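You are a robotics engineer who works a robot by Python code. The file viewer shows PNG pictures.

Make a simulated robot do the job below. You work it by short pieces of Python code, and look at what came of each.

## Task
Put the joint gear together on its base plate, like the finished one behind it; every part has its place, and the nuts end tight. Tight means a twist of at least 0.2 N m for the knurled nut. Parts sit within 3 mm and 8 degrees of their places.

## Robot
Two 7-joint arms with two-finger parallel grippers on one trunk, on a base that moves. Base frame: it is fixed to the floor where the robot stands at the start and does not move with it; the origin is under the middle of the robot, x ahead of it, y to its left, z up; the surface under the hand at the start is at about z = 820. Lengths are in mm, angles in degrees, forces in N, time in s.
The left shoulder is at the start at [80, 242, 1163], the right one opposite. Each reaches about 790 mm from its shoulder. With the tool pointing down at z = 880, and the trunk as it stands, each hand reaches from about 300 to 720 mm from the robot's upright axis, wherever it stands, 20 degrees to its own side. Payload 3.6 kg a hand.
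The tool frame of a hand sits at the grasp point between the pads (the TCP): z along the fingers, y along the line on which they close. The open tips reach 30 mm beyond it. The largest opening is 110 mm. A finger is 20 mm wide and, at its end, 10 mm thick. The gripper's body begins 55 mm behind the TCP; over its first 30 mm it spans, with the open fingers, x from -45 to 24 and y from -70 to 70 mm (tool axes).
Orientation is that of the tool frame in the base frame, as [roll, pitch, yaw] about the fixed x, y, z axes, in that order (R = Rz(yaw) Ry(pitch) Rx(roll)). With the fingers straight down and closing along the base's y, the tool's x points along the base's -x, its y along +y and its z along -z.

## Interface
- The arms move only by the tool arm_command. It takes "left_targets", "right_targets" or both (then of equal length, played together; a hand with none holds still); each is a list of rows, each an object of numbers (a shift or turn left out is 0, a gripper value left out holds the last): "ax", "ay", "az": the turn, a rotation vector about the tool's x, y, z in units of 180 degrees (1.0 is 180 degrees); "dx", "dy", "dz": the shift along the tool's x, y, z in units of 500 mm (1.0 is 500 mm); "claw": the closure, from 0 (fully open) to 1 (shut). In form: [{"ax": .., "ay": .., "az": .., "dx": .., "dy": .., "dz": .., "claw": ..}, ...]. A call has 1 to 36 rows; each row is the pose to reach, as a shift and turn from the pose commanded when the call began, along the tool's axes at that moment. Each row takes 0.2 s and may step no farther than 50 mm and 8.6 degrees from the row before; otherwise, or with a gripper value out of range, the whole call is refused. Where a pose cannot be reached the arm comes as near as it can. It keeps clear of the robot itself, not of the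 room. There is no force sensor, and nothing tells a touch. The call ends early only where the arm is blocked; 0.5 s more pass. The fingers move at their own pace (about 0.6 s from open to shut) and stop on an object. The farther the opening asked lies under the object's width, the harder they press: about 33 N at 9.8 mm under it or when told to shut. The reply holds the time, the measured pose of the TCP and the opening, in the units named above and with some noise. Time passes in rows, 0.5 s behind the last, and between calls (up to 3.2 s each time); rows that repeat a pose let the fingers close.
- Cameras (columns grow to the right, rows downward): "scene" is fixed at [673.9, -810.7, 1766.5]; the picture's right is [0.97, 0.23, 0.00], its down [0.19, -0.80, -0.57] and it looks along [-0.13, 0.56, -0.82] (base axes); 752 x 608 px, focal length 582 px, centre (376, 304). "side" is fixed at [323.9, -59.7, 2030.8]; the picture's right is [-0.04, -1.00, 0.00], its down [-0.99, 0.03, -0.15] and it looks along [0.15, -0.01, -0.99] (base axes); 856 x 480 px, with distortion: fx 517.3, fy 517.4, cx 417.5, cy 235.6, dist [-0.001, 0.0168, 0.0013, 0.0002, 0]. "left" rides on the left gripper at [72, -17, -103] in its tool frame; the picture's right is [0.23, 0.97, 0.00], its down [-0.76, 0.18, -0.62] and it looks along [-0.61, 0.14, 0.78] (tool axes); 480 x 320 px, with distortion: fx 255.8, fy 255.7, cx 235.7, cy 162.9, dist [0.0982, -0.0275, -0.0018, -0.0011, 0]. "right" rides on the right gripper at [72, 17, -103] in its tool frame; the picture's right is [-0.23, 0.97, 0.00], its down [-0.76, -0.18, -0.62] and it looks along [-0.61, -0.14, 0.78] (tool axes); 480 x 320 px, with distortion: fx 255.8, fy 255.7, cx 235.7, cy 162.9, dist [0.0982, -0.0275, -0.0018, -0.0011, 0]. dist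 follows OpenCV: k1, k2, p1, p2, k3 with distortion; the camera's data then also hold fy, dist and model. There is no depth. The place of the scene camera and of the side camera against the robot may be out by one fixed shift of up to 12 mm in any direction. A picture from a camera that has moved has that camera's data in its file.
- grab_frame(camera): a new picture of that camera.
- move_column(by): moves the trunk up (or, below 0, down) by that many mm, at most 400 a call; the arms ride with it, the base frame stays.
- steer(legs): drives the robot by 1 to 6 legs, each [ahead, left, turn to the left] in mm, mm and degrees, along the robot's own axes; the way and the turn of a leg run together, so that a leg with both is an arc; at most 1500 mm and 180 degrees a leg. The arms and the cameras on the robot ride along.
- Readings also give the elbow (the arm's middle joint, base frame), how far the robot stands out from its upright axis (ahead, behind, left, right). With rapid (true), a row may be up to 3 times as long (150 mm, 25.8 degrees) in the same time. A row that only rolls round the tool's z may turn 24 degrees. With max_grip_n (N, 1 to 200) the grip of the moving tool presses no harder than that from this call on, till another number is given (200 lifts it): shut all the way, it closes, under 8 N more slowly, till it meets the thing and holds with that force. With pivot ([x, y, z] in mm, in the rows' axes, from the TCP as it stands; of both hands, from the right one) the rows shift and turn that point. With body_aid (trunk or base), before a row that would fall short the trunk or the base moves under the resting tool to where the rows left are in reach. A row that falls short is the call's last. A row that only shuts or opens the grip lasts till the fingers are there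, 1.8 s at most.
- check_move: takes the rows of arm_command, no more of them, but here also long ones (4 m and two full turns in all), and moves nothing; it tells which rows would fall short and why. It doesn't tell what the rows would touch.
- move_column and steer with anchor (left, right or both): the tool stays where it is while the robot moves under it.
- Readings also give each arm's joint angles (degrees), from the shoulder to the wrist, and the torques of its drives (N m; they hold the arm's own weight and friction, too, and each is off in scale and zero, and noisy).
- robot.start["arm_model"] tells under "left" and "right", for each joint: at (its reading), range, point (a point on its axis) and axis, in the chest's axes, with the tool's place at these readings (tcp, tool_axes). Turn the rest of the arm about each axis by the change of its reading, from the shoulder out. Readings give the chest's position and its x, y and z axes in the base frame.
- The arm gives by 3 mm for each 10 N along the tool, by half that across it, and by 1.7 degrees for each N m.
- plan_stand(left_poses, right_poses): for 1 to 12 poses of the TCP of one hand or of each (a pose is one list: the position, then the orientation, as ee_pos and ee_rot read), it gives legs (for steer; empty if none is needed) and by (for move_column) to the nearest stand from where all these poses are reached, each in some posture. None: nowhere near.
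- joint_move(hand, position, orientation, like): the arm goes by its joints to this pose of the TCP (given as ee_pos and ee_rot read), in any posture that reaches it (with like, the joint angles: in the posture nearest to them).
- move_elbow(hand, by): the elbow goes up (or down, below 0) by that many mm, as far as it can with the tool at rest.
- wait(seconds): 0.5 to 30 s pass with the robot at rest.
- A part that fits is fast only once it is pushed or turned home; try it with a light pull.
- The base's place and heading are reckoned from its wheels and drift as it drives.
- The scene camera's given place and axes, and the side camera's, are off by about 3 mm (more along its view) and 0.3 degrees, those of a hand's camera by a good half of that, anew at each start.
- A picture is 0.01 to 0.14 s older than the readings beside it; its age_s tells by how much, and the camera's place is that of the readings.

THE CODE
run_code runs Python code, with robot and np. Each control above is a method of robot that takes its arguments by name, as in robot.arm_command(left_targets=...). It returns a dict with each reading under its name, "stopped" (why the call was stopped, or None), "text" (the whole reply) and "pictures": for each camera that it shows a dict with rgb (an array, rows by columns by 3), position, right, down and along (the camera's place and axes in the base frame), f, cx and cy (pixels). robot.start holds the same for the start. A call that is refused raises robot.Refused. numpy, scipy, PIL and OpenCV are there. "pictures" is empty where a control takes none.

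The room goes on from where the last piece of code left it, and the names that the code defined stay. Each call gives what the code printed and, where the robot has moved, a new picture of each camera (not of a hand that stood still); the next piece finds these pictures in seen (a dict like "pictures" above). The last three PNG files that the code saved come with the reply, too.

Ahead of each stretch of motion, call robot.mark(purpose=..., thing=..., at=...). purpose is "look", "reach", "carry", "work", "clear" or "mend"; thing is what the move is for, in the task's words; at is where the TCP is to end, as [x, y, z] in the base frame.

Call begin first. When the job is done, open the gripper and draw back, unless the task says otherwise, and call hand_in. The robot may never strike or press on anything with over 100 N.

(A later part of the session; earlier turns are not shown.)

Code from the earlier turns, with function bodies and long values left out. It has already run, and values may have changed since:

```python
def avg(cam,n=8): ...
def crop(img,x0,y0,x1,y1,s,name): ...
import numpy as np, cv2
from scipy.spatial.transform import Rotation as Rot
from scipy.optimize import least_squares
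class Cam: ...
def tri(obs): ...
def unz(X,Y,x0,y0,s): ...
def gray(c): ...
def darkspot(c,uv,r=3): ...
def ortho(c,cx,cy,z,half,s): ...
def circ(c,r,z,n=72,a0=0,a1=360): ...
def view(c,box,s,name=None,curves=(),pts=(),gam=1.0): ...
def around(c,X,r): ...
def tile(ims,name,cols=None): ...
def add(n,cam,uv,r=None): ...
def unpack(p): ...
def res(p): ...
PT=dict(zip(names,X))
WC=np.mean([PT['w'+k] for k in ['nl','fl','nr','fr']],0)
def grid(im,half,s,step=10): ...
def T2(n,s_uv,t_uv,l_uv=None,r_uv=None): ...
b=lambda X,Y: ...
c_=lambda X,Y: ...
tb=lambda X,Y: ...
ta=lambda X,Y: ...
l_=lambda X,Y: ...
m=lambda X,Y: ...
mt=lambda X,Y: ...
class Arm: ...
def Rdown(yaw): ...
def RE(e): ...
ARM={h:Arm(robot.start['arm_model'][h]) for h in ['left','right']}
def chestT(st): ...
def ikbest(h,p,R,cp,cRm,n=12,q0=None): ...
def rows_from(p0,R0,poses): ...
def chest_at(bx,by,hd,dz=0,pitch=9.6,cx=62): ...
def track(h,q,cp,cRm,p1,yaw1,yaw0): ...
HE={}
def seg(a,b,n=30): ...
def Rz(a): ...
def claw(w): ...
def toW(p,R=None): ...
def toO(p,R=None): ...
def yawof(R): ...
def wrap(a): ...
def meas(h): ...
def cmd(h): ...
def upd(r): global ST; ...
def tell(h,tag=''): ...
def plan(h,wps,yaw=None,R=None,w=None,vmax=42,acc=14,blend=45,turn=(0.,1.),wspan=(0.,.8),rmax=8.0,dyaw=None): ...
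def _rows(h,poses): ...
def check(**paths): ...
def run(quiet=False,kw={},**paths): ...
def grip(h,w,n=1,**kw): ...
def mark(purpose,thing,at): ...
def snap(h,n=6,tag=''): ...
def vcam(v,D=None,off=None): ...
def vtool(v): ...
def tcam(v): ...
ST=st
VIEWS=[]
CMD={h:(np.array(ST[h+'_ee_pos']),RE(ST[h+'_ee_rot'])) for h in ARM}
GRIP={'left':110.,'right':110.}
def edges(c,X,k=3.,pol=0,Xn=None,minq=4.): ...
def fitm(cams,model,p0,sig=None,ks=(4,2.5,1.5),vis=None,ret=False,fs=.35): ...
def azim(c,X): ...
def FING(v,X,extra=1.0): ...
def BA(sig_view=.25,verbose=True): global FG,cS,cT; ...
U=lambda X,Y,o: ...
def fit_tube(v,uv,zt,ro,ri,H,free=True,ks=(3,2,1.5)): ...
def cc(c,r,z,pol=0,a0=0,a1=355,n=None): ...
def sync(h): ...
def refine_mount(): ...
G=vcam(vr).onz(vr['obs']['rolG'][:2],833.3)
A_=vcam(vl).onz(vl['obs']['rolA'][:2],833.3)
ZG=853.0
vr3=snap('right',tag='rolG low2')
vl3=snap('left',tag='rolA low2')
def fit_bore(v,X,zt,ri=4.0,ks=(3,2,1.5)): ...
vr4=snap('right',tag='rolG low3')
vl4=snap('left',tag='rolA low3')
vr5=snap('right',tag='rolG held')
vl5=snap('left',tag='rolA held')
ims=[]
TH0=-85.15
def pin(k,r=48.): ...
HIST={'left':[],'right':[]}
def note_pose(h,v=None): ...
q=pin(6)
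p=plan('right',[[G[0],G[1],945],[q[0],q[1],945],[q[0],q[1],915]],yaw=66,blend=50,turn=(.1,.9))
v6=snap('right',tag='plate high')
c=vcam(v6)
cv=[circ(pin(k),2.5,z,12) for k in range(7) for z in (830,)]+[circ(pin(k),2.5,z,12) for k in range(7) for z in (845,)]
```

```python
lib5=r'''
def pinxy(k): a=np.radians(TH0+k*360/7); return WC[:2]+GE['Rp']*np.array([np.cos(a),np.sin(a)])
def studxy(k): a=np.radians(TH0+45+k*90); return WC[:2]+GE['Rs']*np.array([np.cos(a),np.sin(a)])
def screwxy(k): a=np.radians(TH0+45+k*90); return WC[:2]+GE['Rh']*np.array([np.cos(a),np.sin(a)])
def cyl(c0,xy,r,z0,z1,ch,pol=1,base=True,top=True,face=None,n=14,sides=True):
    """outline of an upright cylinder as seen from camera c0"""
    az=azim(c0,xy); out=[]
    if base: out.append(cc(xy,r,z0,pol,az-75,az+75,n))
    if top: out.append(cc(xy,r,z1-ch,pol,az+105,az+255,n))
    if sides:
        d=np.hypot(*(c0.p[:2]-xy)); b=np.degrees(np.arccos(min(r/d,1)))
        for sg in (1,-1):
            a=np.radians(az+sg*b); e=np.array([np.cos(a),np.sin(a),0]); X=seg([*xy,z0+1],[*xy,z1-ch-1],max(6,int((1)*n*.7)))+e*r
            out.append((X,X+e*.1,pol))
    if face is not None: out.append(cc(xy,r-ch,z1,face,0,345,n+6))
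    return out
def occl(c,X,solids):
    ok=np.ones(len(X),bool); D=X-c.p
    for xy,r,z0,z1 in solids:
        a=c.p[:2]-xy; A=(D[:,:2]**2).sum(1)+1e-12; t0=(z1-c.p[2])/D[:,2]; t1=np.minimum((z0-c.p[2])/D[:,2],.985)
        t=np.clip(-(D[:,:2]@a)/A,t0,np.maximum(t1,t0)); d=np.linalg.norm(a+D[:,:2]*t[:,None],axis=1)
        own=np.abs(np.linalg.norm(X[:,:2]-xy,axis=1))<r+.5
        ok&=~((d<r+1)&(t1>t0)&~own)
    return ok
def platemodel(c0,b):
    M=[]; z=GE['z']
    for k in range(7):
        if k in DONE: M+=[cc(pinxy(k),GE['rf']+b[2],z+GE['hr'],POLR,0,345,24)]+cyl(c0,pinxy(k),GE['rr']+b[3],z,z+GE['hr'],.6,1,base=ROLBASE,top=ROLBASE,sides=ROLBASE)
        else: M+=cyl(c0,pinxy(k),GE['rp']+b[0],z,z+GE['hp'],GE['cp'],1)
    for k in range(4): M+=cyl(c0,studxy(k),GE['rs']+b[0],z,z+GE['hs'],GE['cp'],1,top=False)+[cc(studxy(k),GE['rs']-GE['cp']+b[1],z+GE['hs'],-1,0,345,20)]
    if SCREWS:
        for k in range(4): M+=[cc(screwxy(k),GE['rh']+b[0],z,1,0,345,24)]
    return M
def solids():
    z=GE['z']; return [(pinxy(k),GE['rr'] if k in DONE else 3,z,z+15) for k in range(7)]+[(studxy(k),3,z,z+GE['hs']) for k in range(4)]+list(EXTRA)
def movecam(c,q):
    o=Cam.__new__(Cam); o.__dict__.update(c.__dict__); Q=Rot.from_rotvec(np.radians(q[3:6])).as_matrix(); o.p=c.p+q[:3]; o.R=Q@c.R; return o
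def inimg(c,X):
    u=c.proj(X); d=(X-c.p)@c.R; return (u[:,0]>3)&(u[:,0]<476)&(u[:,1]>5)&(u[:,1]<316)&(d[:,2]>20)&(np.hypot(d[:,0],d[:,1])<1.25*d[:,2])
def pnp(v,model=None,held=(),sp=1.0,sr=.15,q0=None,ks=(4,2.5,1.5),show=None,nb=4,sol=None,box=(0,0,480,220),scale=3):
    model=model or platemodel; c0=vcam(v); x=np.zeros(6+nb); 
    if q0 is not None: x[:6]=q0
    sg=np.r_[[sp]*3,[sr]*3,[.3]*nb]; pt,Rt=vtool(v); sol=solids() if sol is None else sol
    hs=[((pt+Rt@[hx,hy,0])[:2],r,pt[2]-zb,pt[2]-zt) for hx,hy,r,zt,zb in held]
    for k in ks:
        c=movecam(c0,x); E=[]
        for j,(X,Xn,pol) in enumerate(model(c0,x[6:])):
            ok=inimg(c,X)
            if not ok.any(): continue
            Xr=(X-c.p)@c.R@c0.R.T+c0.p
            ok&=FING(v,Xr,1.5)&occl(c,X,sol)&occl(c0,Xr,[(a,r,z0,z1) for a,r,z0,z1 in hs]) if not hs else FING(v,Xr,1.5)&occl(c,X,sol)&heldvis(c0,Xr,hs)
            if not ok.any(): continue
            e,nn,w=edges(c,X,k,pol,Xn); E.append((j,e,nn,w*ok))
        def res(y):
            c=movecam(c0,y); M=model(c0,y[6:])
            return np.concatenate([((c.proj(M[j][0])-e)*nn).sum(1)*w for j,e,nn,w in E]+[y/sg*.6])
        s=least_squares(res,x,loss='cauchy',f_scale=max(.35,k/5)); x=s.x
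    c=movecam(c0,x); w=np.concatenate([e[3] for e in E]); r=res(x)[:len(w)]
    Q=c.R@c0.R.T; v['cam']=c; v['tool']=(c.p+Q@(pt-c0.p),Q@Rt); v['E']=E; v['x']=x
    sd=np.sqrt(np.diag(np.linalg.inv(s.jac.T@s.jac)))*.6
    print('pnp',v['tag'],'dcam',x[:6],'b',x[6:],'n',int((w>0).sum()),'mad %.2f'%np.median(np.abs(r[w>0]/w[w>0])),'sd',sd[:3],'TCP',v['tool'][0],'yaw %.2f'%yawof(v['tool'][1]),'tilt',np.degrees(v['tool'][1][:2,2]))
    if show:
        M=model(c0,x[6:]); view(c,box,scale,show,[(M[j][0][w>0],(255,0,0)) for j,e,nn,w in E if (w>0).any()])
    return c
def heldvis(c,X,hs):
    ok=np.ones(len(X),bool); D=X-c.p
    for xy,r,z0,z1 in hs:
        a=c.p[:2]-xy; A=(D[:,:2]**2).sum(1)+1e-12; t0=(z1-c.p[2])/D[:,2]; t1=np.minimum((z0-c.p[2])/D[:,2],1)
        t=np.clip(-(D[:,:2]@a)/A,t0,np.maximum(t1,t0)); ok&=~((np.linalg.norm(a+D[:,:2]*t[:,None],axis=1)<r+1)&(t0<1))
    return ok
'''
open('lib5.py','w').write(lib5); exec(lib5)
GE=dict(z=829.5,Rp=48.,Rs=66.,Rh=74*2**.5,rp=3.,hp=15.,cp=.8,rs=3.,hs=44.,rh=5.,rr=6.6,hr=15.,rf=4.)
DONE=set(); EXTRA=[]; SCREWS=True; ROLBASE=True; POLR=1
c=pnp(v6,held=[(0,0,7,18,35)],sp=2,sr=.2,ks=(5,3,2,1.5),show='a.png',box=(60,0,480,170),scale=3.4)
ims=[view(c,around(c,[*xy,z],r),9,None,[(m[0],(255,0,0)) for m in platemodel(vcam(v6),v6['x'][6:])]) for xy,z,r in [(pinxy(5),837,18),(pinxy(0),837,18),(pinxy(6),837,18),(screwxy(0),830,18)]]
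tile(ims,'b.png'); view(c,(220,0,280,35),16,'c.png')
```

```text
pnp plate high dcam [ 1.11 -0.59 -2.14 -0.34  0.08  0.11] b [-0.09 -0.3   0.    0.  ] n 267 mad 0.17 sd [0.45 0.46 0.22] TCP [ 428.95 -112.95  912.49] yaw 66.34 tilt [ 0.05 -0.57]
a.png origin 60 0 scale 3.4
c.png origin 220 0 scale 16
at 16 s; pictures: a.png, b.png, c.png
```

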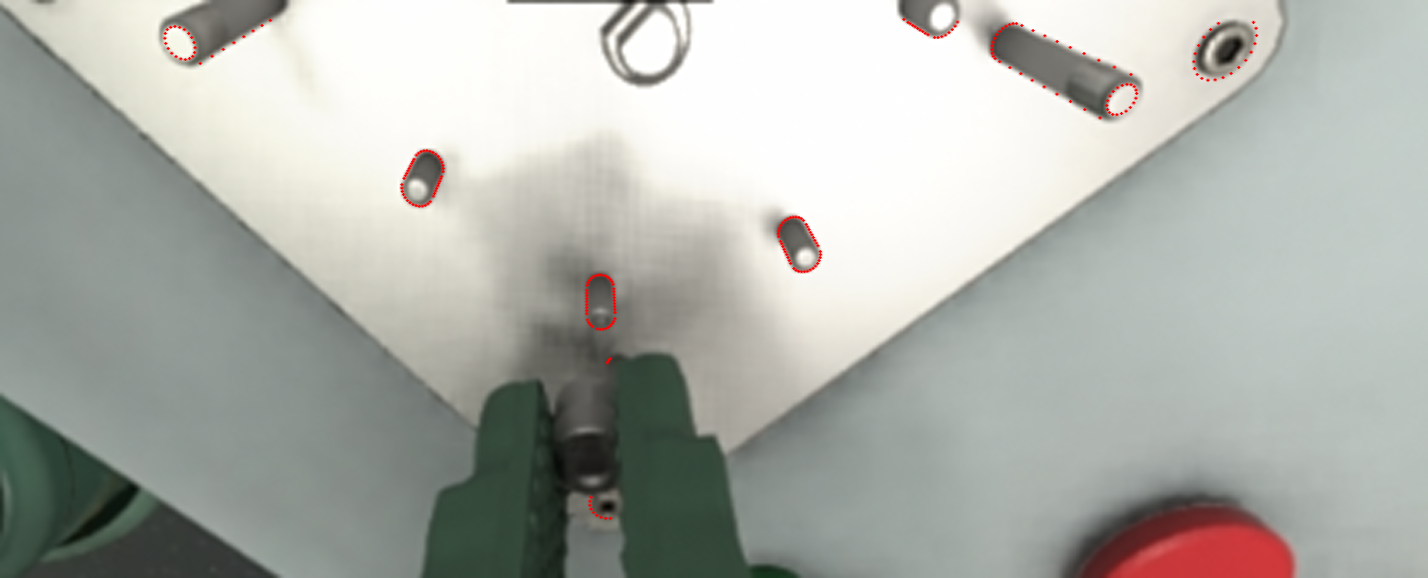

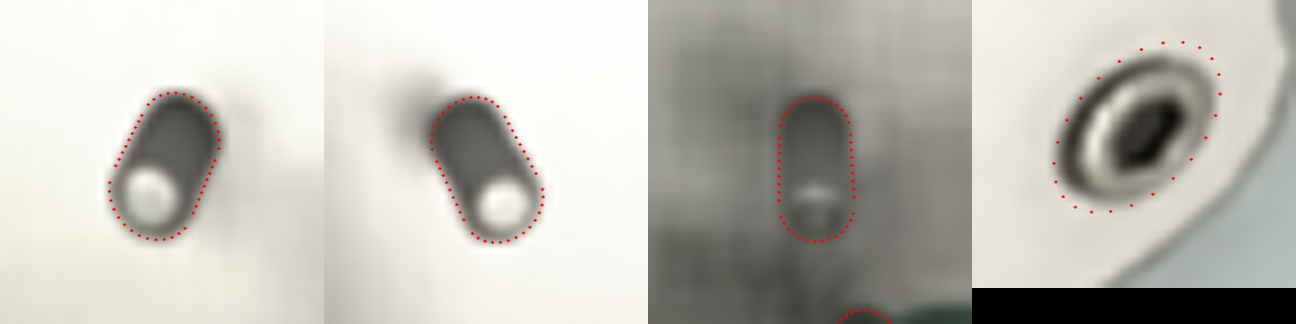

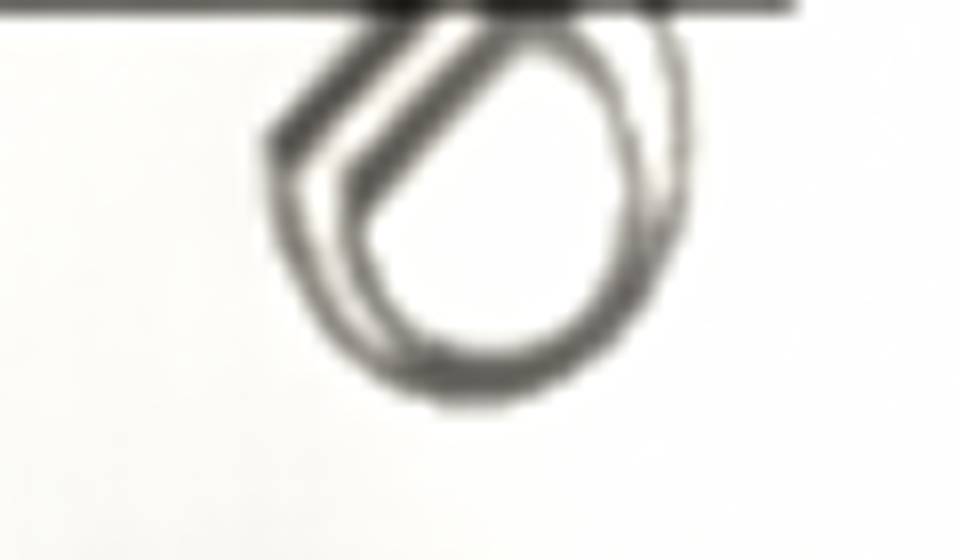

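```python
def upcam(v):
    """hand camera in a frame at the TCP with x as the tool's, z up"""
    c=tcam(v); F=np.diag([1.,-1,-1]); return Cam(v['d'],F@c.p,F@c.R)
def upvis(v):
    p,R=vtool(v); F=np.diag([1.,-1,-1]); return lambda c,X,j=0,e=.6:FING(v,p+(X@F)@R.T,e)
def roller_model(c,p,polb=0):
    x,y,zt,H,ro,rb=p; az=azim(c,[x,y])
    return [cc((x,y),ro-.3,zt-H+.2,polb,az-60,az+60,17),cc((x,y),ro-.2,zt-.3,0,az+120,az+240,17),cc((x,y),rb,zt,1,0,350,30)]
ims=[]
for v,zt in [(vr3,-17.9),(vl3,-17.3),(vr5,-17.9),(vl5,-17.3),(v6,-17.9)]:
    c=upcam(v); low='low' in v['tag']; p0=[0,-1.5 if (low and v['h']=='right') else 0,zt,16,6.65,4.1]
    p,i=fitm([c],lambda p:roller_model(c,p),p0,[3,3,.01,1,.3,.3],(3,2,1.5),vis=upvis(v),ret=True); print(v['tag'],p,i['n'],round(i['mad'],2))
    ims.append(view(c,around(c,[p[0],p[1],zt-6],20),7,None,[m[0] for m in roller_model(c,p)],gam=.7))
tile(ims,'a.png')
c=v6['cam']
for z in (836,843):
    A1,B1=c.onz(unz(275,140,220,0,16),z),c.onz(unz(385,15,220,0,16),z); d=B1-A1; print('flat',np.degrees(np.arctan2(d[1],d[0]))+90,A1-WC,B1-WC)
    A1,B1=c.onz(unz(372,215,220,0,16),z),c.onz(unz(520,52,220,0,16),z); d=B1-A1; print('flat2',np.degrees(np.arctan2(d[1],d[0]))+90,A1-WC,B1-WC)
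```

```text
rolG low2 [ -0.33  -1.84 -17.9   15.92   7.04   3.38] 64 0.18
rolA low2 [ -0.91   0.95 -17.3   18.87   6.53   4.05] 59 0.11
rolG held [  0.66   1.13 -17.9   15.83   6.29   4.15] 48 0.15
rolA held [  0.01   0.16 -17.3   19.31   5.42   4.89] 41 0.33
plate high [  0.66   1.06 -17.9   11.55   8.11   4.16] 34 0.09
flat 96.23723263353091 [-5.87  5.03  6.97] [-0.43  5.62  6.97]
flat2 96.0420423052975 [-4.36  0.99  6.97] [2.85 1.76 6.97]
flat 96.23723263353087 [-5.3   5.92 13.97] [-0.08  6.49 13.97]
flat2 96.04204230529746 [-3.86  2.05 13.97] [ 3.07  2.78 13.97]
at 16 s; pictures: a.png
```

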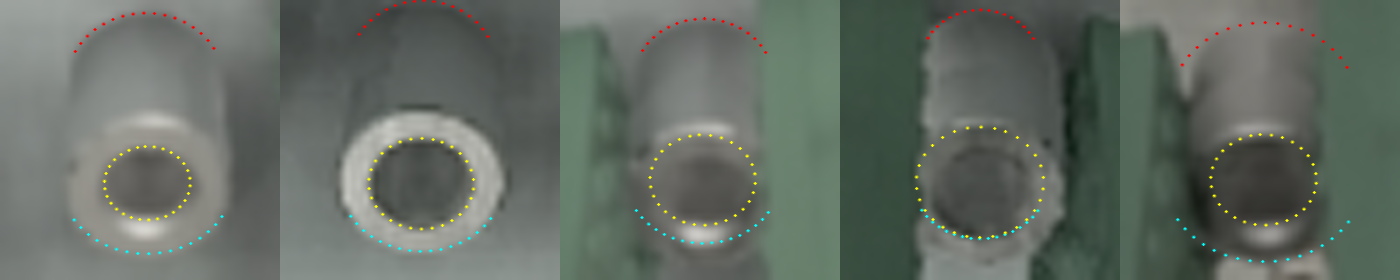

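```python
def adopt(v,yaw=True):
    h=v['h']; p,R=v['tool']; pc,Rc=cmd(h)
    print('adopt: seen-cmd',(p-pc).round(2),'dyaw %.2f'%wrap(yawof(R)-yawof(Rc)))
    CMD[h]=toO(p,(Rz(wrap(yawof(R)-yawof(Rc))) if yaw else np.eye(3))@Rc)
def tcp_for(xy,off,yaw): return np.array(xy[:2])-(Rz(yaw)@[off[0],off[1],0])[:2]
GE.update(rh=4.5,rs=2.9,rp=2.9)
c=pnp(v6,held=[(0,0,7,18,35)],sp=2,sr=.08,ks=(5,3,2,1.5)); adopt(v6)
offR=(-0.33,0.); t=tcp_for(pinxy(6),offR,66)
run(right=plan('right',[[*t,895],[*t,882]],yaw=66,vmax=16,acc=8))
v7=snap('right',tag='pin6 hover'); c=pnp(v7,held=[(0,0,7,18,35)],sp=2,sr=.08,ks=(5,3,2,1.5),show='a.png',box=(60,0,480,190),scale=3.4)
print('cmd',cmd('right')[0],'cam-read',vtool(v7)[0])
view(c,around(c,[*pinxy(6),845],35),12,'b.png',[circ(pinxy(6),2.9,844,16),circ(pinxy(6),2.9,829.5,16),circ(pinxy(6),6.6,v7['tool'][0][2]-33.9,30),circ(pinxy(6),6.6,v7['tool'][0][2]-17.9,30)],gam=.7)
```

```text
pnp plate high dcam [ 0.84 -0.35 -2.17 -0.42  0.    0.13] b [ 0.03 -0.2   0.    0.  ] n 271 mad 0.19 sd [0.24 0.44 0.21] TCP [ 428.85 -112.86  912.49] yaw 66.36 tilt [ 0.14 -0.65]
adopt: seen-cmd [-2.03 -0.36 -2.51] dyaw 0.36
 r p [ 430.2 -111.2  883.9] yaw 65.9 p-cmd [-0.82  1.    1.9 ] rot-cmd [-0.17 -0.14 -0.1 ] w 11.4 q [  91   33  -97  112 -131   98  -16] t7 -0.03
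pnp pin6 hover dcam [ 0.84 -1.77 -2.22 -0.32  0.02  0.  ] b [ 0.03 -0.26  0.    0.  ] n 308 mad 0.27 sd [0.23 0.31 0.17] TCP [ 432.89 -112.71  882.45] yaw 65.85 tilt [ 0.17 -0.6 ]
a.png origin 60 0 scale 3.4
cmd [ 431.02 -112.2   882.  ] cam-read [ 432.08 -110.37  884.32]
b.png origin 197 83 scale 12
at 18 s; pictures: scene, right, side, a.png, b.png
```

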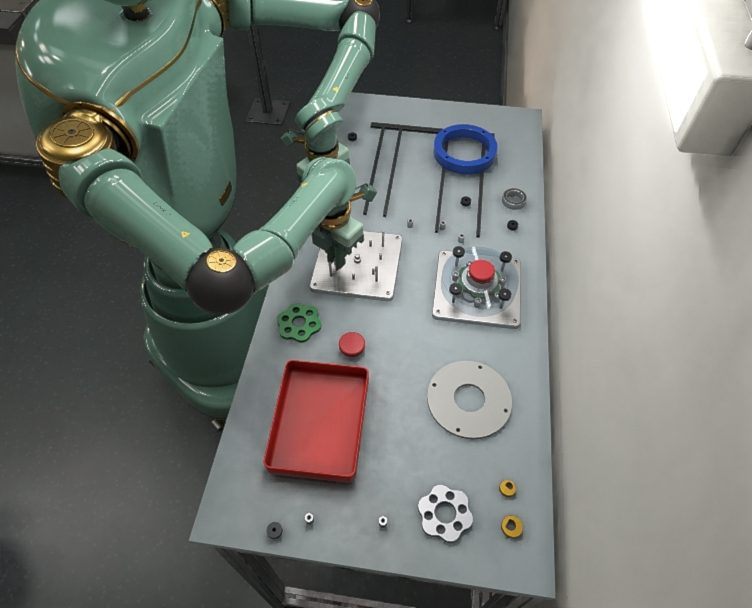

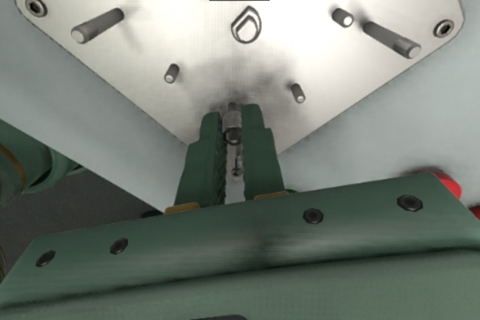

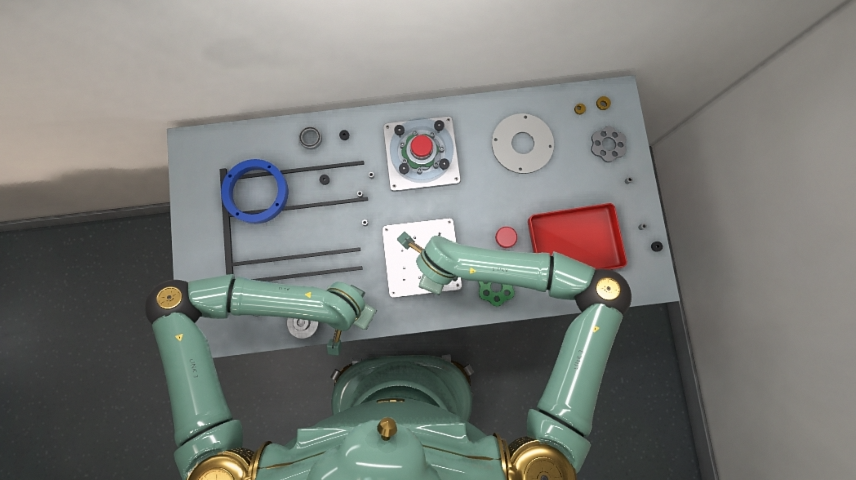

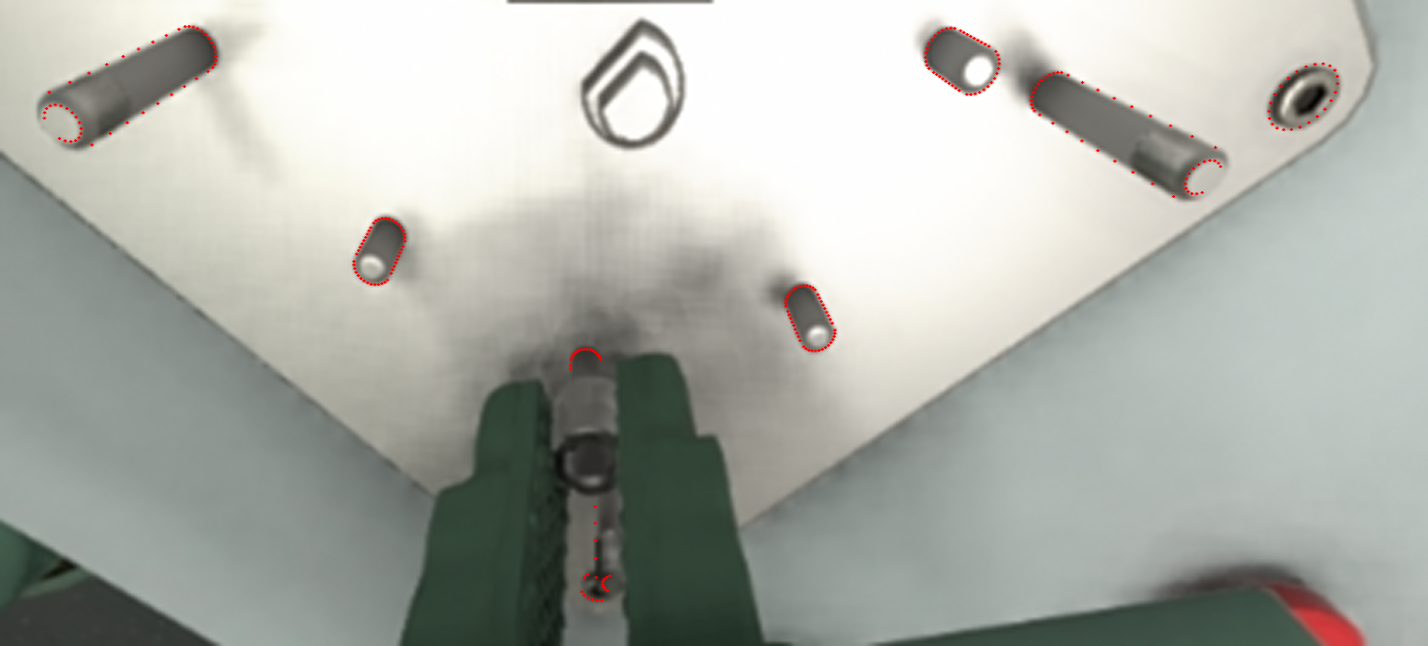

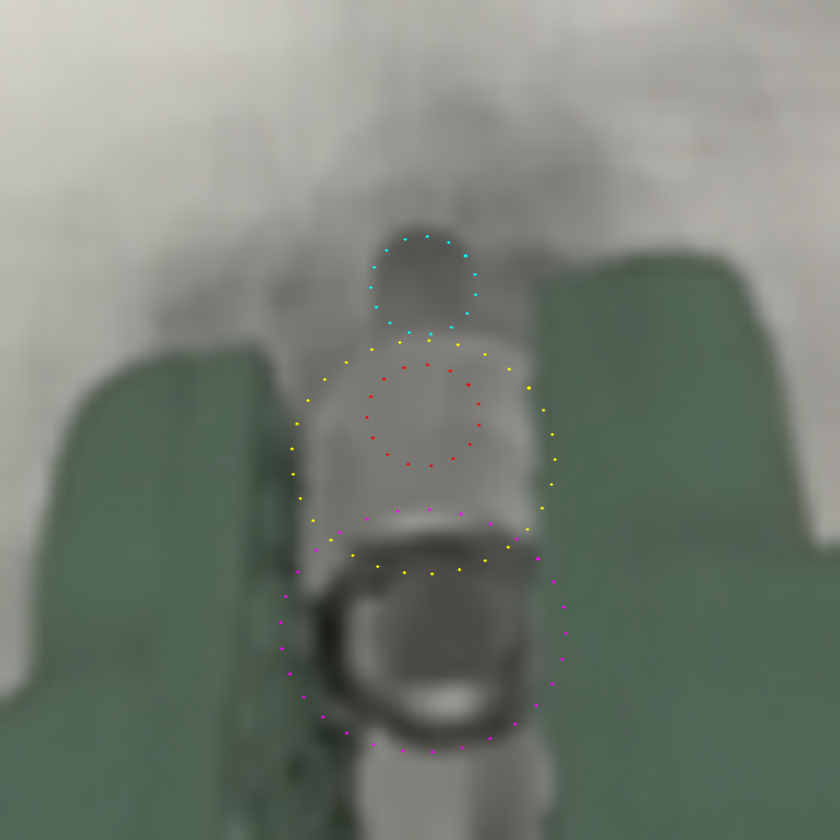

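```python
def geofit(VS,keys,sig,sp=.7,sr=.07,srh=.25,rounds=2,held=None):
    for rd in range(rounds):
        base=dict(GE); n=len(keys); hands=['left','right']; C0_=[vcam(v) for v in VS]
        def res(x):
            for k,d in zip(keys,x[:n]): GE[k]=base[k]+d
            r=[x[:n]/np.array(sig)*.6,x[n:n+6]/srh*.6]
            for i,v in enumerate(VS):
                y=x[n+6+10*i:n+16+10*i]; c0=C0_[i]; dh=x[n+3*hands.index(v['h']):][:3]
                c=movecam(c0.adj(np.zeros(3),dh),y); M=v.get('model',platemodel)(c0,y[6:])
                r+=[((c.proj(M[j][0])-e)*nn).sum(1)*w for j,e,nn,w in v['E']]+[y/np.r_[[sp]*3,[sr]*3,[.2]*4]*.6]
            return np.concatenate(r)
        x0=np.r_[np.zeros(n+6),np.concatenate([v['x'] for v in VS])]
        s=least_squares(res,x0,loss='cauchy',f_scale=.5); res(s.x); x=s.x
        sd=np.sqrt(np.diag(np.linalg.inv(s.jac.T@s.jac)))*.6
        print({k:(round(GE[k],2),round(d,2)) for k,d in zip(keys,sd)},'hand rot',x[n:n+6],sd[n:n+6]); print(x[n+6:].reshape(-1,10))
        return x
x=geofit([v6,v7],['Rp','Rh','hp','hs','z','rs','rh','cp'],[1,1,2,2,3,.3,.5,.3])
for v in (v6,v7): pnp(v,held=[(0,0,7,18,35)],sp=1,sr=.1,ks=(4,2,1.5))
x=geofit([v6,v7],['Rp','Rh','hp','hs','z','rs','rh','cp'],[1,1,2,2,3,.3,.5,.3])
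```

```text
{'Rp': (np.float64(47.99), np.float64(0.07)), 'Rh': (np.float64(105.17), np.float64(0.17)), 'hp': (np.float64(16.68), np.float64(0.29)), 'hs': (np.float64(45.57), np.float64(0.23)), 'z': (np.float64(830.23), np.float64(0.6)), 'rs': (np.float64(2.85), np.float64(0.04)), 'rh': (np.float64(4.49), np.float64(0.09)), 'cp': (np.float64(0.92), np.float64(0.15))} hand rot [-0.    0.   -0.   -0.1   0.06  0.02] [0.25 0.25 0.25 0.08 0.11 0.11]
[[ 0.97 -1.16  0.14 -0.01 -0.01  0.08 -0.04 -0.03 -0.    0.  ]
 [ 0.89 -2.25 -0.19  0.    0.01 -0.04 -0.02 -0.02  0.    0.  ]]
pnp plate high dcam [ 0.89 -1.12  0.15 -0.14 -0.02  0.1 ] b [-0.04 -0.03  0.    0.  ] n 272 mad 0.13 sd [0.28 0.43 0.19] TCP [ 428.9  -113.12  914.49] yaw 66.32 tilt [ 0.15 -0.37]
pnp pin6 hover dcam [ 0.94 -2.35 -0.11 -0.08  0.04 -0.03] b [-0.02 -0.03  0.    0.  ] n 307 mad 0.12 sd [0.23 0.26 0.12] TCP [ 432.93 -112.84  884.32] yaw 65.82 tilt [ 0.15 -0.37]
{'Rp': (np.float64(48.01), np.float64(0.07)), 'Rh': (np.float64(104.97), np.float64(0.18)), 'hp': (np.float64(16.79), np.float64(0.28)), 'hs': (np.float64(45.7), np.float64(0.23)), 'z': (np.float64(830.09), np.float64(0.59)), 'rs': (np.float64(2.85), np.float64(0.04)), 'rh': (np.float64(4.32), np.float64(0.09)), 'cp': (np.float64(0.94), np.float64(0.14))} hand rot [ 0.    0.   -0.   -0.08  0.03  0.01] [0.25 0.25 0.25 0.08 0.11 0.11]
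[[ 0.98 -1.25  0.16 -0.02 -0.01  0.08 -0.04 -0.01 -0.    0.  ]
 [ 0.94 -2.37 -0.15  0.01  0.01 -0.04 -0.02 -0.    0.    0.  ]]
at 18 s; pictures: none, as the robot has not moved
```

```python
GE.update(Rp=48.,Rh=104.9,hp=16.8,hs=45.7,z=830.,rs=2.87,rp=2.87,rh=4.35,cp=.95,hr=16.)
VIEWS[:]=[v for v in VIEWS]
def refine_mount():
    for h in ARM:
        V=[v for v in VIEWS if v['h']==h and v['tag'][-1] not in '23']; Rm=Rot.from_matrix([v['ee'][1].T@Cam(v['d']).R for v in V]).mean().as_matrix()
        t=np.array([(Cam(v['d']).R@Rm.T).T@(Cam(v['d']).p-v['ee'][0]) for v in V]); print(h,len(V),t.mean(0),t.std(0))
        HE[h]=((t.sum(0)+3*np.array([72,17 if h=='right' else -17,-103]))/(len(t)+3),Rm)
refine_mount()
BA(sig_view=.7)
ims=[]
for v,zt in [(vr3,-16.9),(vr5,-16.9),(v7,-16.9),(vl3,-16.3),(vl5,-16.3)]:
    c=upcam(v); low='low' in v['tag']; x=0.3 if v['h']=='right' else -.3; y={'rolG low2':-2.7,'rolA low2':1.0}.get(v['tag'],0)
    ims.append(view(c,around(c,[x,y,zt-6],22),7,None,[circ([x,y],6.6,zt,30),circ([x,y],6.6,zt-16,30),circ([x,y],4.0,zt,20)],gam=.7))
tile(ims,'a.png')
```

```text
left 4 [  72.41  -16.88 -101.99] [0.62 0.73 0.79]
right 6 [  71.4    17.11 -101.9 ] [0.72 1.11 0.75]
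0 l start dv [-0.22 -0.   -0.17] rms 0.17 {}
1 r start dv [-0.01  0.29  0.3 ] rms 0.08 {}
2 r rolG hover dv [ 0.05 -0.17 -0.22] rms 0.03 {}
3 l rolA hover dv [ 0.17 -0.08  0.11] rms 0.06 {}
left cam in tool [  70.97  -16.9  -102.88] rot [ 0.09  0.03 -0.11] sd [0.34 0.45 0.65 0.13 0.11 0.09]
right cam in tool [  73.91   18.17 -103.56] rot [0.08 0.14 0.21] sd [0.38 0.42 0.68 0.11 0.12 0.1 ]
fingers [ 9.52  0.73 30.05] stands {0: array([0., 0., 0.])} cost 16.5
at 18 s; pictures: a.png
```

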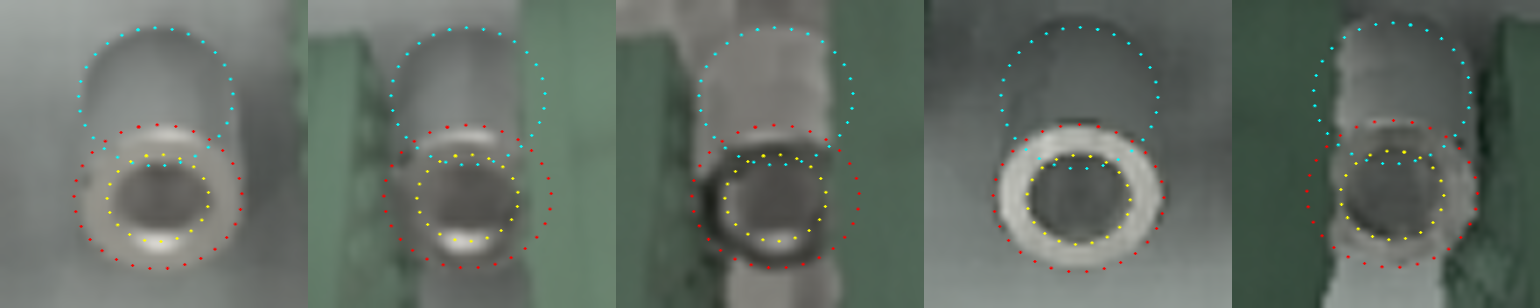

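```python
HR=[(0,0,7,16,34)]
pnp(v7,held=HR,sp=1,sr=.12); adopt(v7)
offR=(0.2,0.); t=tcp_for(pinxy(6),offR,66); print(t)
run(right=plan('right',[[*t,881.5]],yaw=66,vmax=3,acc=3))
v8=snap('right',tag='pin6 hover2'); c=pnp(v8,held=HR,sp=1,sr=.12)
print('seen-cmd',v8['tool'][0]-cmd('right')[0])
```

```text
pnp pin6 hover dcam [ 0.71 -2.12 -0.77 -0.09  0.15 -0.09] b [-0.02 -0.    0.    0.  ] n 309 mad 0.13 sd [0.25 0.25 0.12] TCP [ 431.79 -112.86  883.47] yaw 65.79 tilt [ 0.01 -0.3 ]
adopt: seen-cmd [ 0.77 -0.66  1.47] dyaw -0.21
[ 430.8  -112.68]
 r p [ 428.7 -111.8  881.4] yaw 65.9 p-cmd [-2.1   0.88 -0.1 ] rot-cmd [-0.17 -0.14 -0.1 ] w 11.4 q [  91   33  -98  112 -131   98  -15] t7 -0.08
pnp pin6 hover2 dcam [ 1.41 -1.34 -0.14 -0.21  0.1  -0.03] b [-0.01 -0.    0.    0.  ] n 299 mad 0.11 sd [0.25 0.23 0.11] TCP [ 430.4  -112.72  881.02] yaw 65.82 tilt [-0.   -0.31]
seen-cmd [-0.4  -0.04 -0.48]
at 18 s; pictures: scene, side
```

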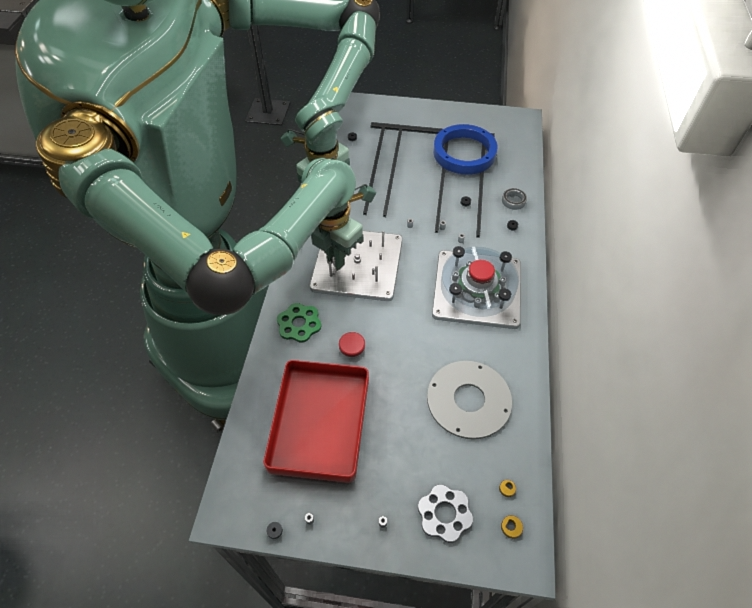

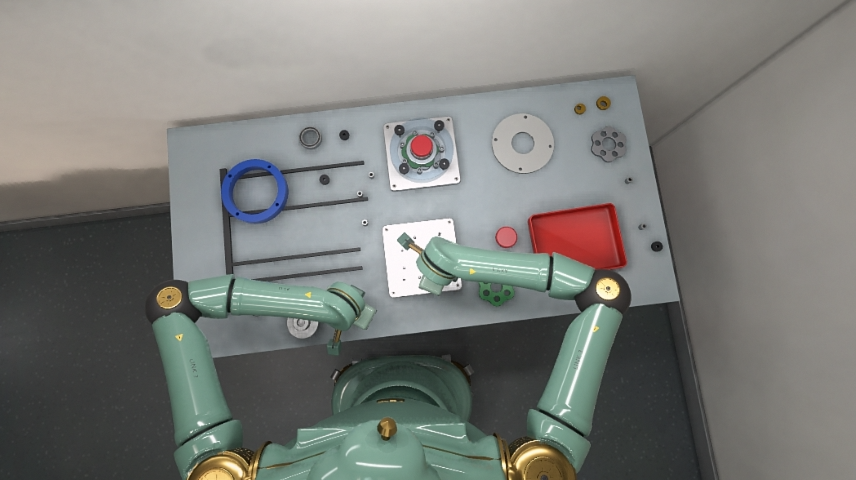

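```python
def down(h,z,step=3.,xy=None,**kw):
    p,R=cmd(h); q=np.array([*(p[:2] if xy is None else xy),z]); n=max(1,int(np.ceil(np.linalg.norm(q-p)/step)))
    return run(**{h:[(p+(q-p)*(i+1)/n,R,None) for i in range(n)]},**kw)
down('right',874,2.5,xy=t+[.2,0])
v9=snap('right',tag='pin6 in'); c=pnp(v9,held=HR,sp=1,sr=.12); e=v9['tool'][0]-cmd('right')[0]; print('seen-cmd',e)
if e[2]<1.5:
    down('right',861.0,4)
    v10=snap('right',tag='pin6 seated'); c=pnp(v10,held=HR,sp=1,sr=.12); e=v10['tool'][0]-cmd('right')[0]; print('seen-cmd',e)
    view(c,around(c,[*pinxy(6),840],35),12,'b.png',[circ(pinxy(6),6.6,830,30),circ(pinxy(6),6.6,846,30)],gam=.7)
```

```text
r p [ 429.9 -111.9  874.7] yaw 65.9 p-cmd [-1.1   0.78  0.7 ] rot-cmd [-0.13 -0.05 -0.1 ] w 11.4 q [  90   33  -98  111 -132   97  -15] t7 -0.15
pnp pin6 in dcam [-0.69 -0.93 -0.08 -0.18  0.03  0.01] b [-0.01 -0.    0.    0.  ] n 292 mad 0.12 sd [0.2 0.2 0.1] TCP [ 430.85 -112.91  873.6 ] yaw 65.81 tilt [-0.03 -0.32]
seen-cmd [-0.15 -0.23 -0.4 ]
 r p [ 430.  -111.7  864.9] yaw 65.9 p-cmd [-1.    0.98  3.9 ] rot-cmd [-0.12 -0.27 -0.1 ] w 11.4 q [  89   32  -98  111 -133   96  -15] t7 -0.14
pnp pin6 seated dcam [-1.59 -1.63 -1.55 -0.1   0.2  -0.02] b [-0.01  2.08  0.    0.  ] n 252 mad 0.12 sd [0.23 0.22 0.11] TCP [ 430.46 -112.58  864.01] yaw 65.76 tilt [ 0.07 -0.26]
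seen-cmd [-0.54  0.1   3.01]
b.png origin 199 93 scale 12
at 20 s; pictures: scene, right, side, b.png
```

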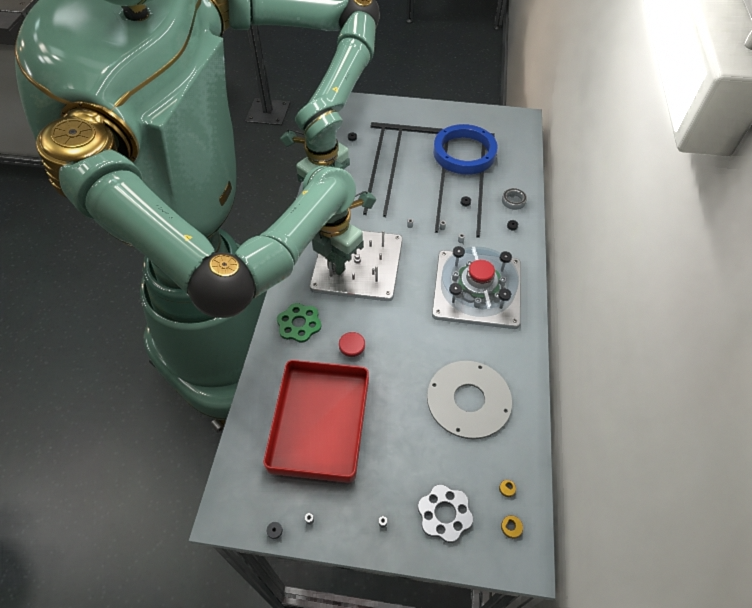

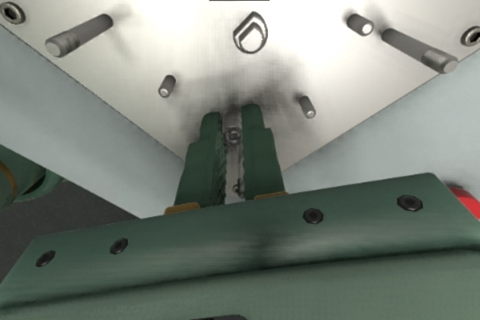

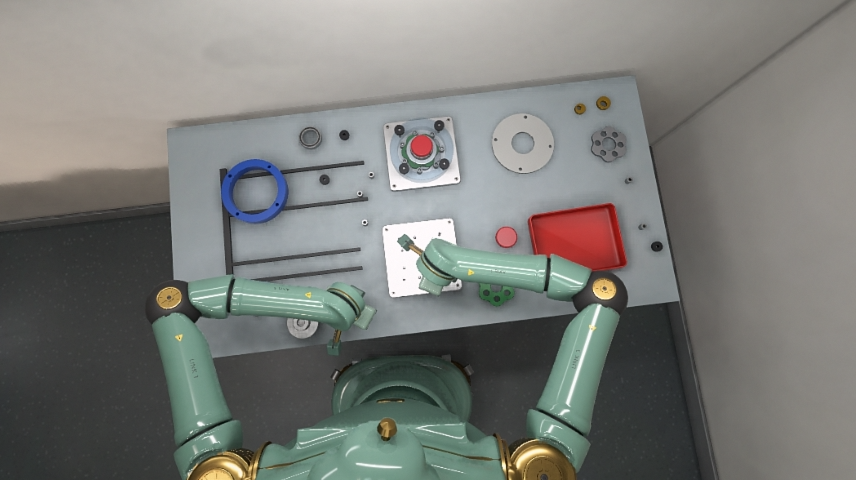

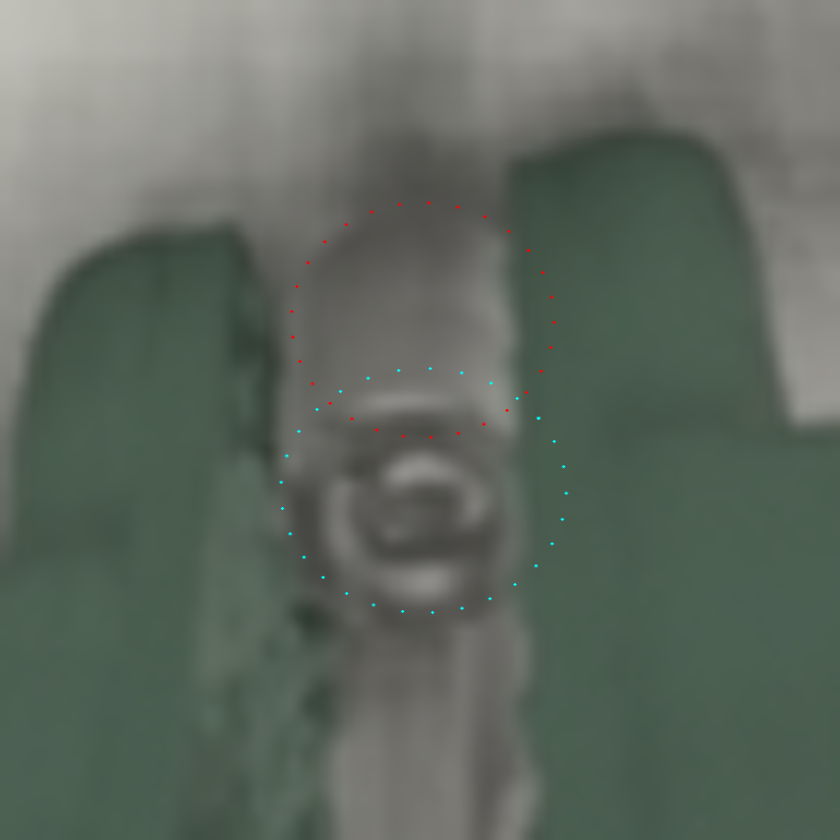

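```python
GE['hr']=16.8; DONE.add(6)
def hold(h,n,c=None): return [(*cmd(h),c)]*n
def release(h,w,z=None):
    p,R=cmd(h)
    if z is not None: p=np.array([p[0],p[1],z])
    return [(p,R,claw(w))]*2
def chain(h,*fs):
    """plan several pieces one after the other without moving"""
    keep=CMD[h],GRIP[h]; out=[]
    for f in fs:
        ps=f(); out+=ps; CMD[h]=toO(ps[-1][0],ps[-1][1])
        for z in ps:
            if z[2] is not None: GRIP[h]=(1-z[2])*110
    CMD[h],GRIP[h]=keep; return out
F=PT['rolF']; p0=cmd('right')[0]
mark('clear','roller',[p0[0],p0[1],930])
pr=chain('right',lambda:release('right',22,863.5),lambda:plan('right',[[p0[0],p0[1],950],[F[0],F[1],950],[F[0],F[1],892]],yaw=100,w=30,wspan=(.15,.6),blend=40,turn=(.12,.9)))
offL=(-0.3,0.); t=tcp_for(pinxy(5),offL,150); p1=cmd('left')[0]
pl=hold('left',5)+plan('left',[[p1[0],p1[1],935],[*t,935],[*t,886]],yaw=150,blend=22,vmax=30)
print(len(pr),len(pl)); check(right=pr,left=pl)
```

```text
20 17
right 20 every row is in reach
left 17 left hand would fall short: row 13, 14, 15, 16, 17 (row 13: the arm would meet the other arm; short by 5.0 mm and 0.0 degrees; the last pose is in reach with the trunk moved by -150.0 mm; with body_aid the robot looks for a place from which the rows are in reach)
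at 20 s; pictures: scene, side
```

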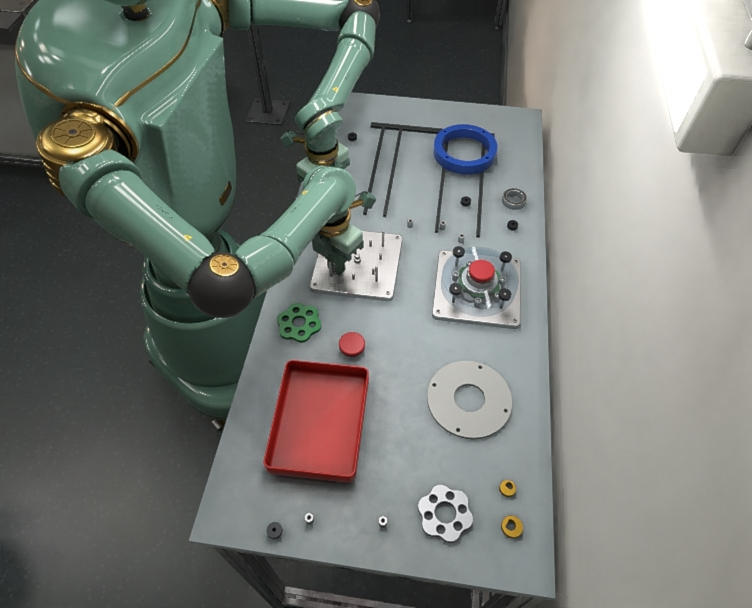

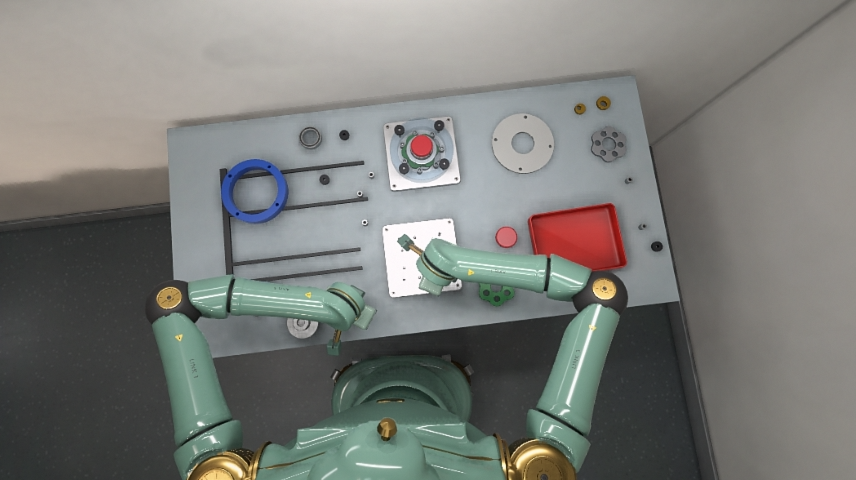

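```python
def check(**paths):
    n=max(len(p) for p in paths.values()); paths={h:list(p)+[p[-1]]*(n-len(p)) for h,p in paths.items()}
    k=max(1,-(-n//35)); t=robot.check_move(**{h+'_targets':_rows(h,p[k-1::k]+([p[-1]] if k>1 else [])) for h,p in paths.items()})['text']
    ok=t.startswith('every row is in reach')
    if not ok: print(n,t)
    return ok
def go(kw={},**paths):
    if not check(**paths): raise RuntimeError('not in reach')
    return run(kw=kw,**paths)
mark('carry','roller (left hand), while the right goes for the next',[*t,864])
go(right=pr,left=pl)
vR=snap('right',tag='rolF hover'); vL=snap('left',tag='pin5 hover')
c=pnp(vL,held=HR,sp=1.5,sr=.15,ks=(6,4,2,1.5),show='a.png',box=(0,0,480,230),scale=3); print('seen-cmd',vL['tool'][0]-cmd('left')[0])
def find_roller(v,X0,zt=835.8,show=True):
    c=vcam(v); best=None
    for dx in (-2.5,0,2.5):
        for dy in (-2.5,0,2.5):
            M=lambda p:[cc(p,p[2],zt-.3,1,0,350,36),cc(p,6.4,zt-16.6,0,azim(c,X0)-60,azim(c,X0)+60,17),cc(p,6.5,zt-.3,0,azim(c,X0)+120,azim(c,X0)+240,17)]
            p,i=fitm([c],M,[X0[0]+dx,X0[1]+dy,3.8],[20,20,.3],(3,2,1.2),ret=True)
            sc=sum((w*np.exp(-(((c.proj(M(p)[j][0])-e)*nn).sum(1)/.6)**2)).sum() for _,j,e,nn,w in i['E'])
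            if best is None or sc>best[0]: best=(sc,p,[m[0] for m in M(p)])
    sc,p,cv=best; pt,Rt=vtool(v); off=(Rz(-yawof(Rt))@(np.array([p[0],p[1],zt])-pt))
    # offset at the TCP's own axis
    off=np.diag([1,-1,-1])@Rt.T@(np.array([p[0],p[1],zt])-pt)
    print(v['tag'],'roller',p,'score %.0f'%sc,'in tool (z up)',off)
    return p[:2],off,view(c,around(c,[p[0],p[1],zt-6],24),6,None,cv,gam=.7)
Fxy,off,im=find_roller(vR,F); tile([im],'b.png')
```

```text
r p [ 516.7 -597.   892.4] yaw 99.8 p-cmd [-2.29  1.11  0.4 ] rot-cmd [-0.1  -0.02 -0.2 ] w 29.9 q [  96   62 -103   50 -108   91 -140] t7 -0.06
 l p [417.2 -74.8 885. ] yaw 150.0 p-cmd [-0.75 -2.13 -1.  ] rot-cmd [ 0.31 -0.06 -0.  ] w 11.5 q [  94   -1 -100   89  114  -96   89] t7 0.07
pnp pin5 hover dcam [ 2.3  -1.7  -0.7   0.03  0.18 -0.11] b [ 0.01 -0.13  0.    0.09] n 292 mad 0.11 sd [0.28 0.27 0.27] TCP [418.5  -75.58 884.12] yaw 149.86 tilt [-0.04  0.31]
a.png origin 0 0 scale 3
seen-cmd [ 0.55 -2.91 -1.88]
rolF hover roller [ 519.8  -597.77    3.29] score 52 in tool (z up) [ -1.38  -2.02 -57.21]
at 25 s; pictures: scene, right, left, side, a.png, b.png
```

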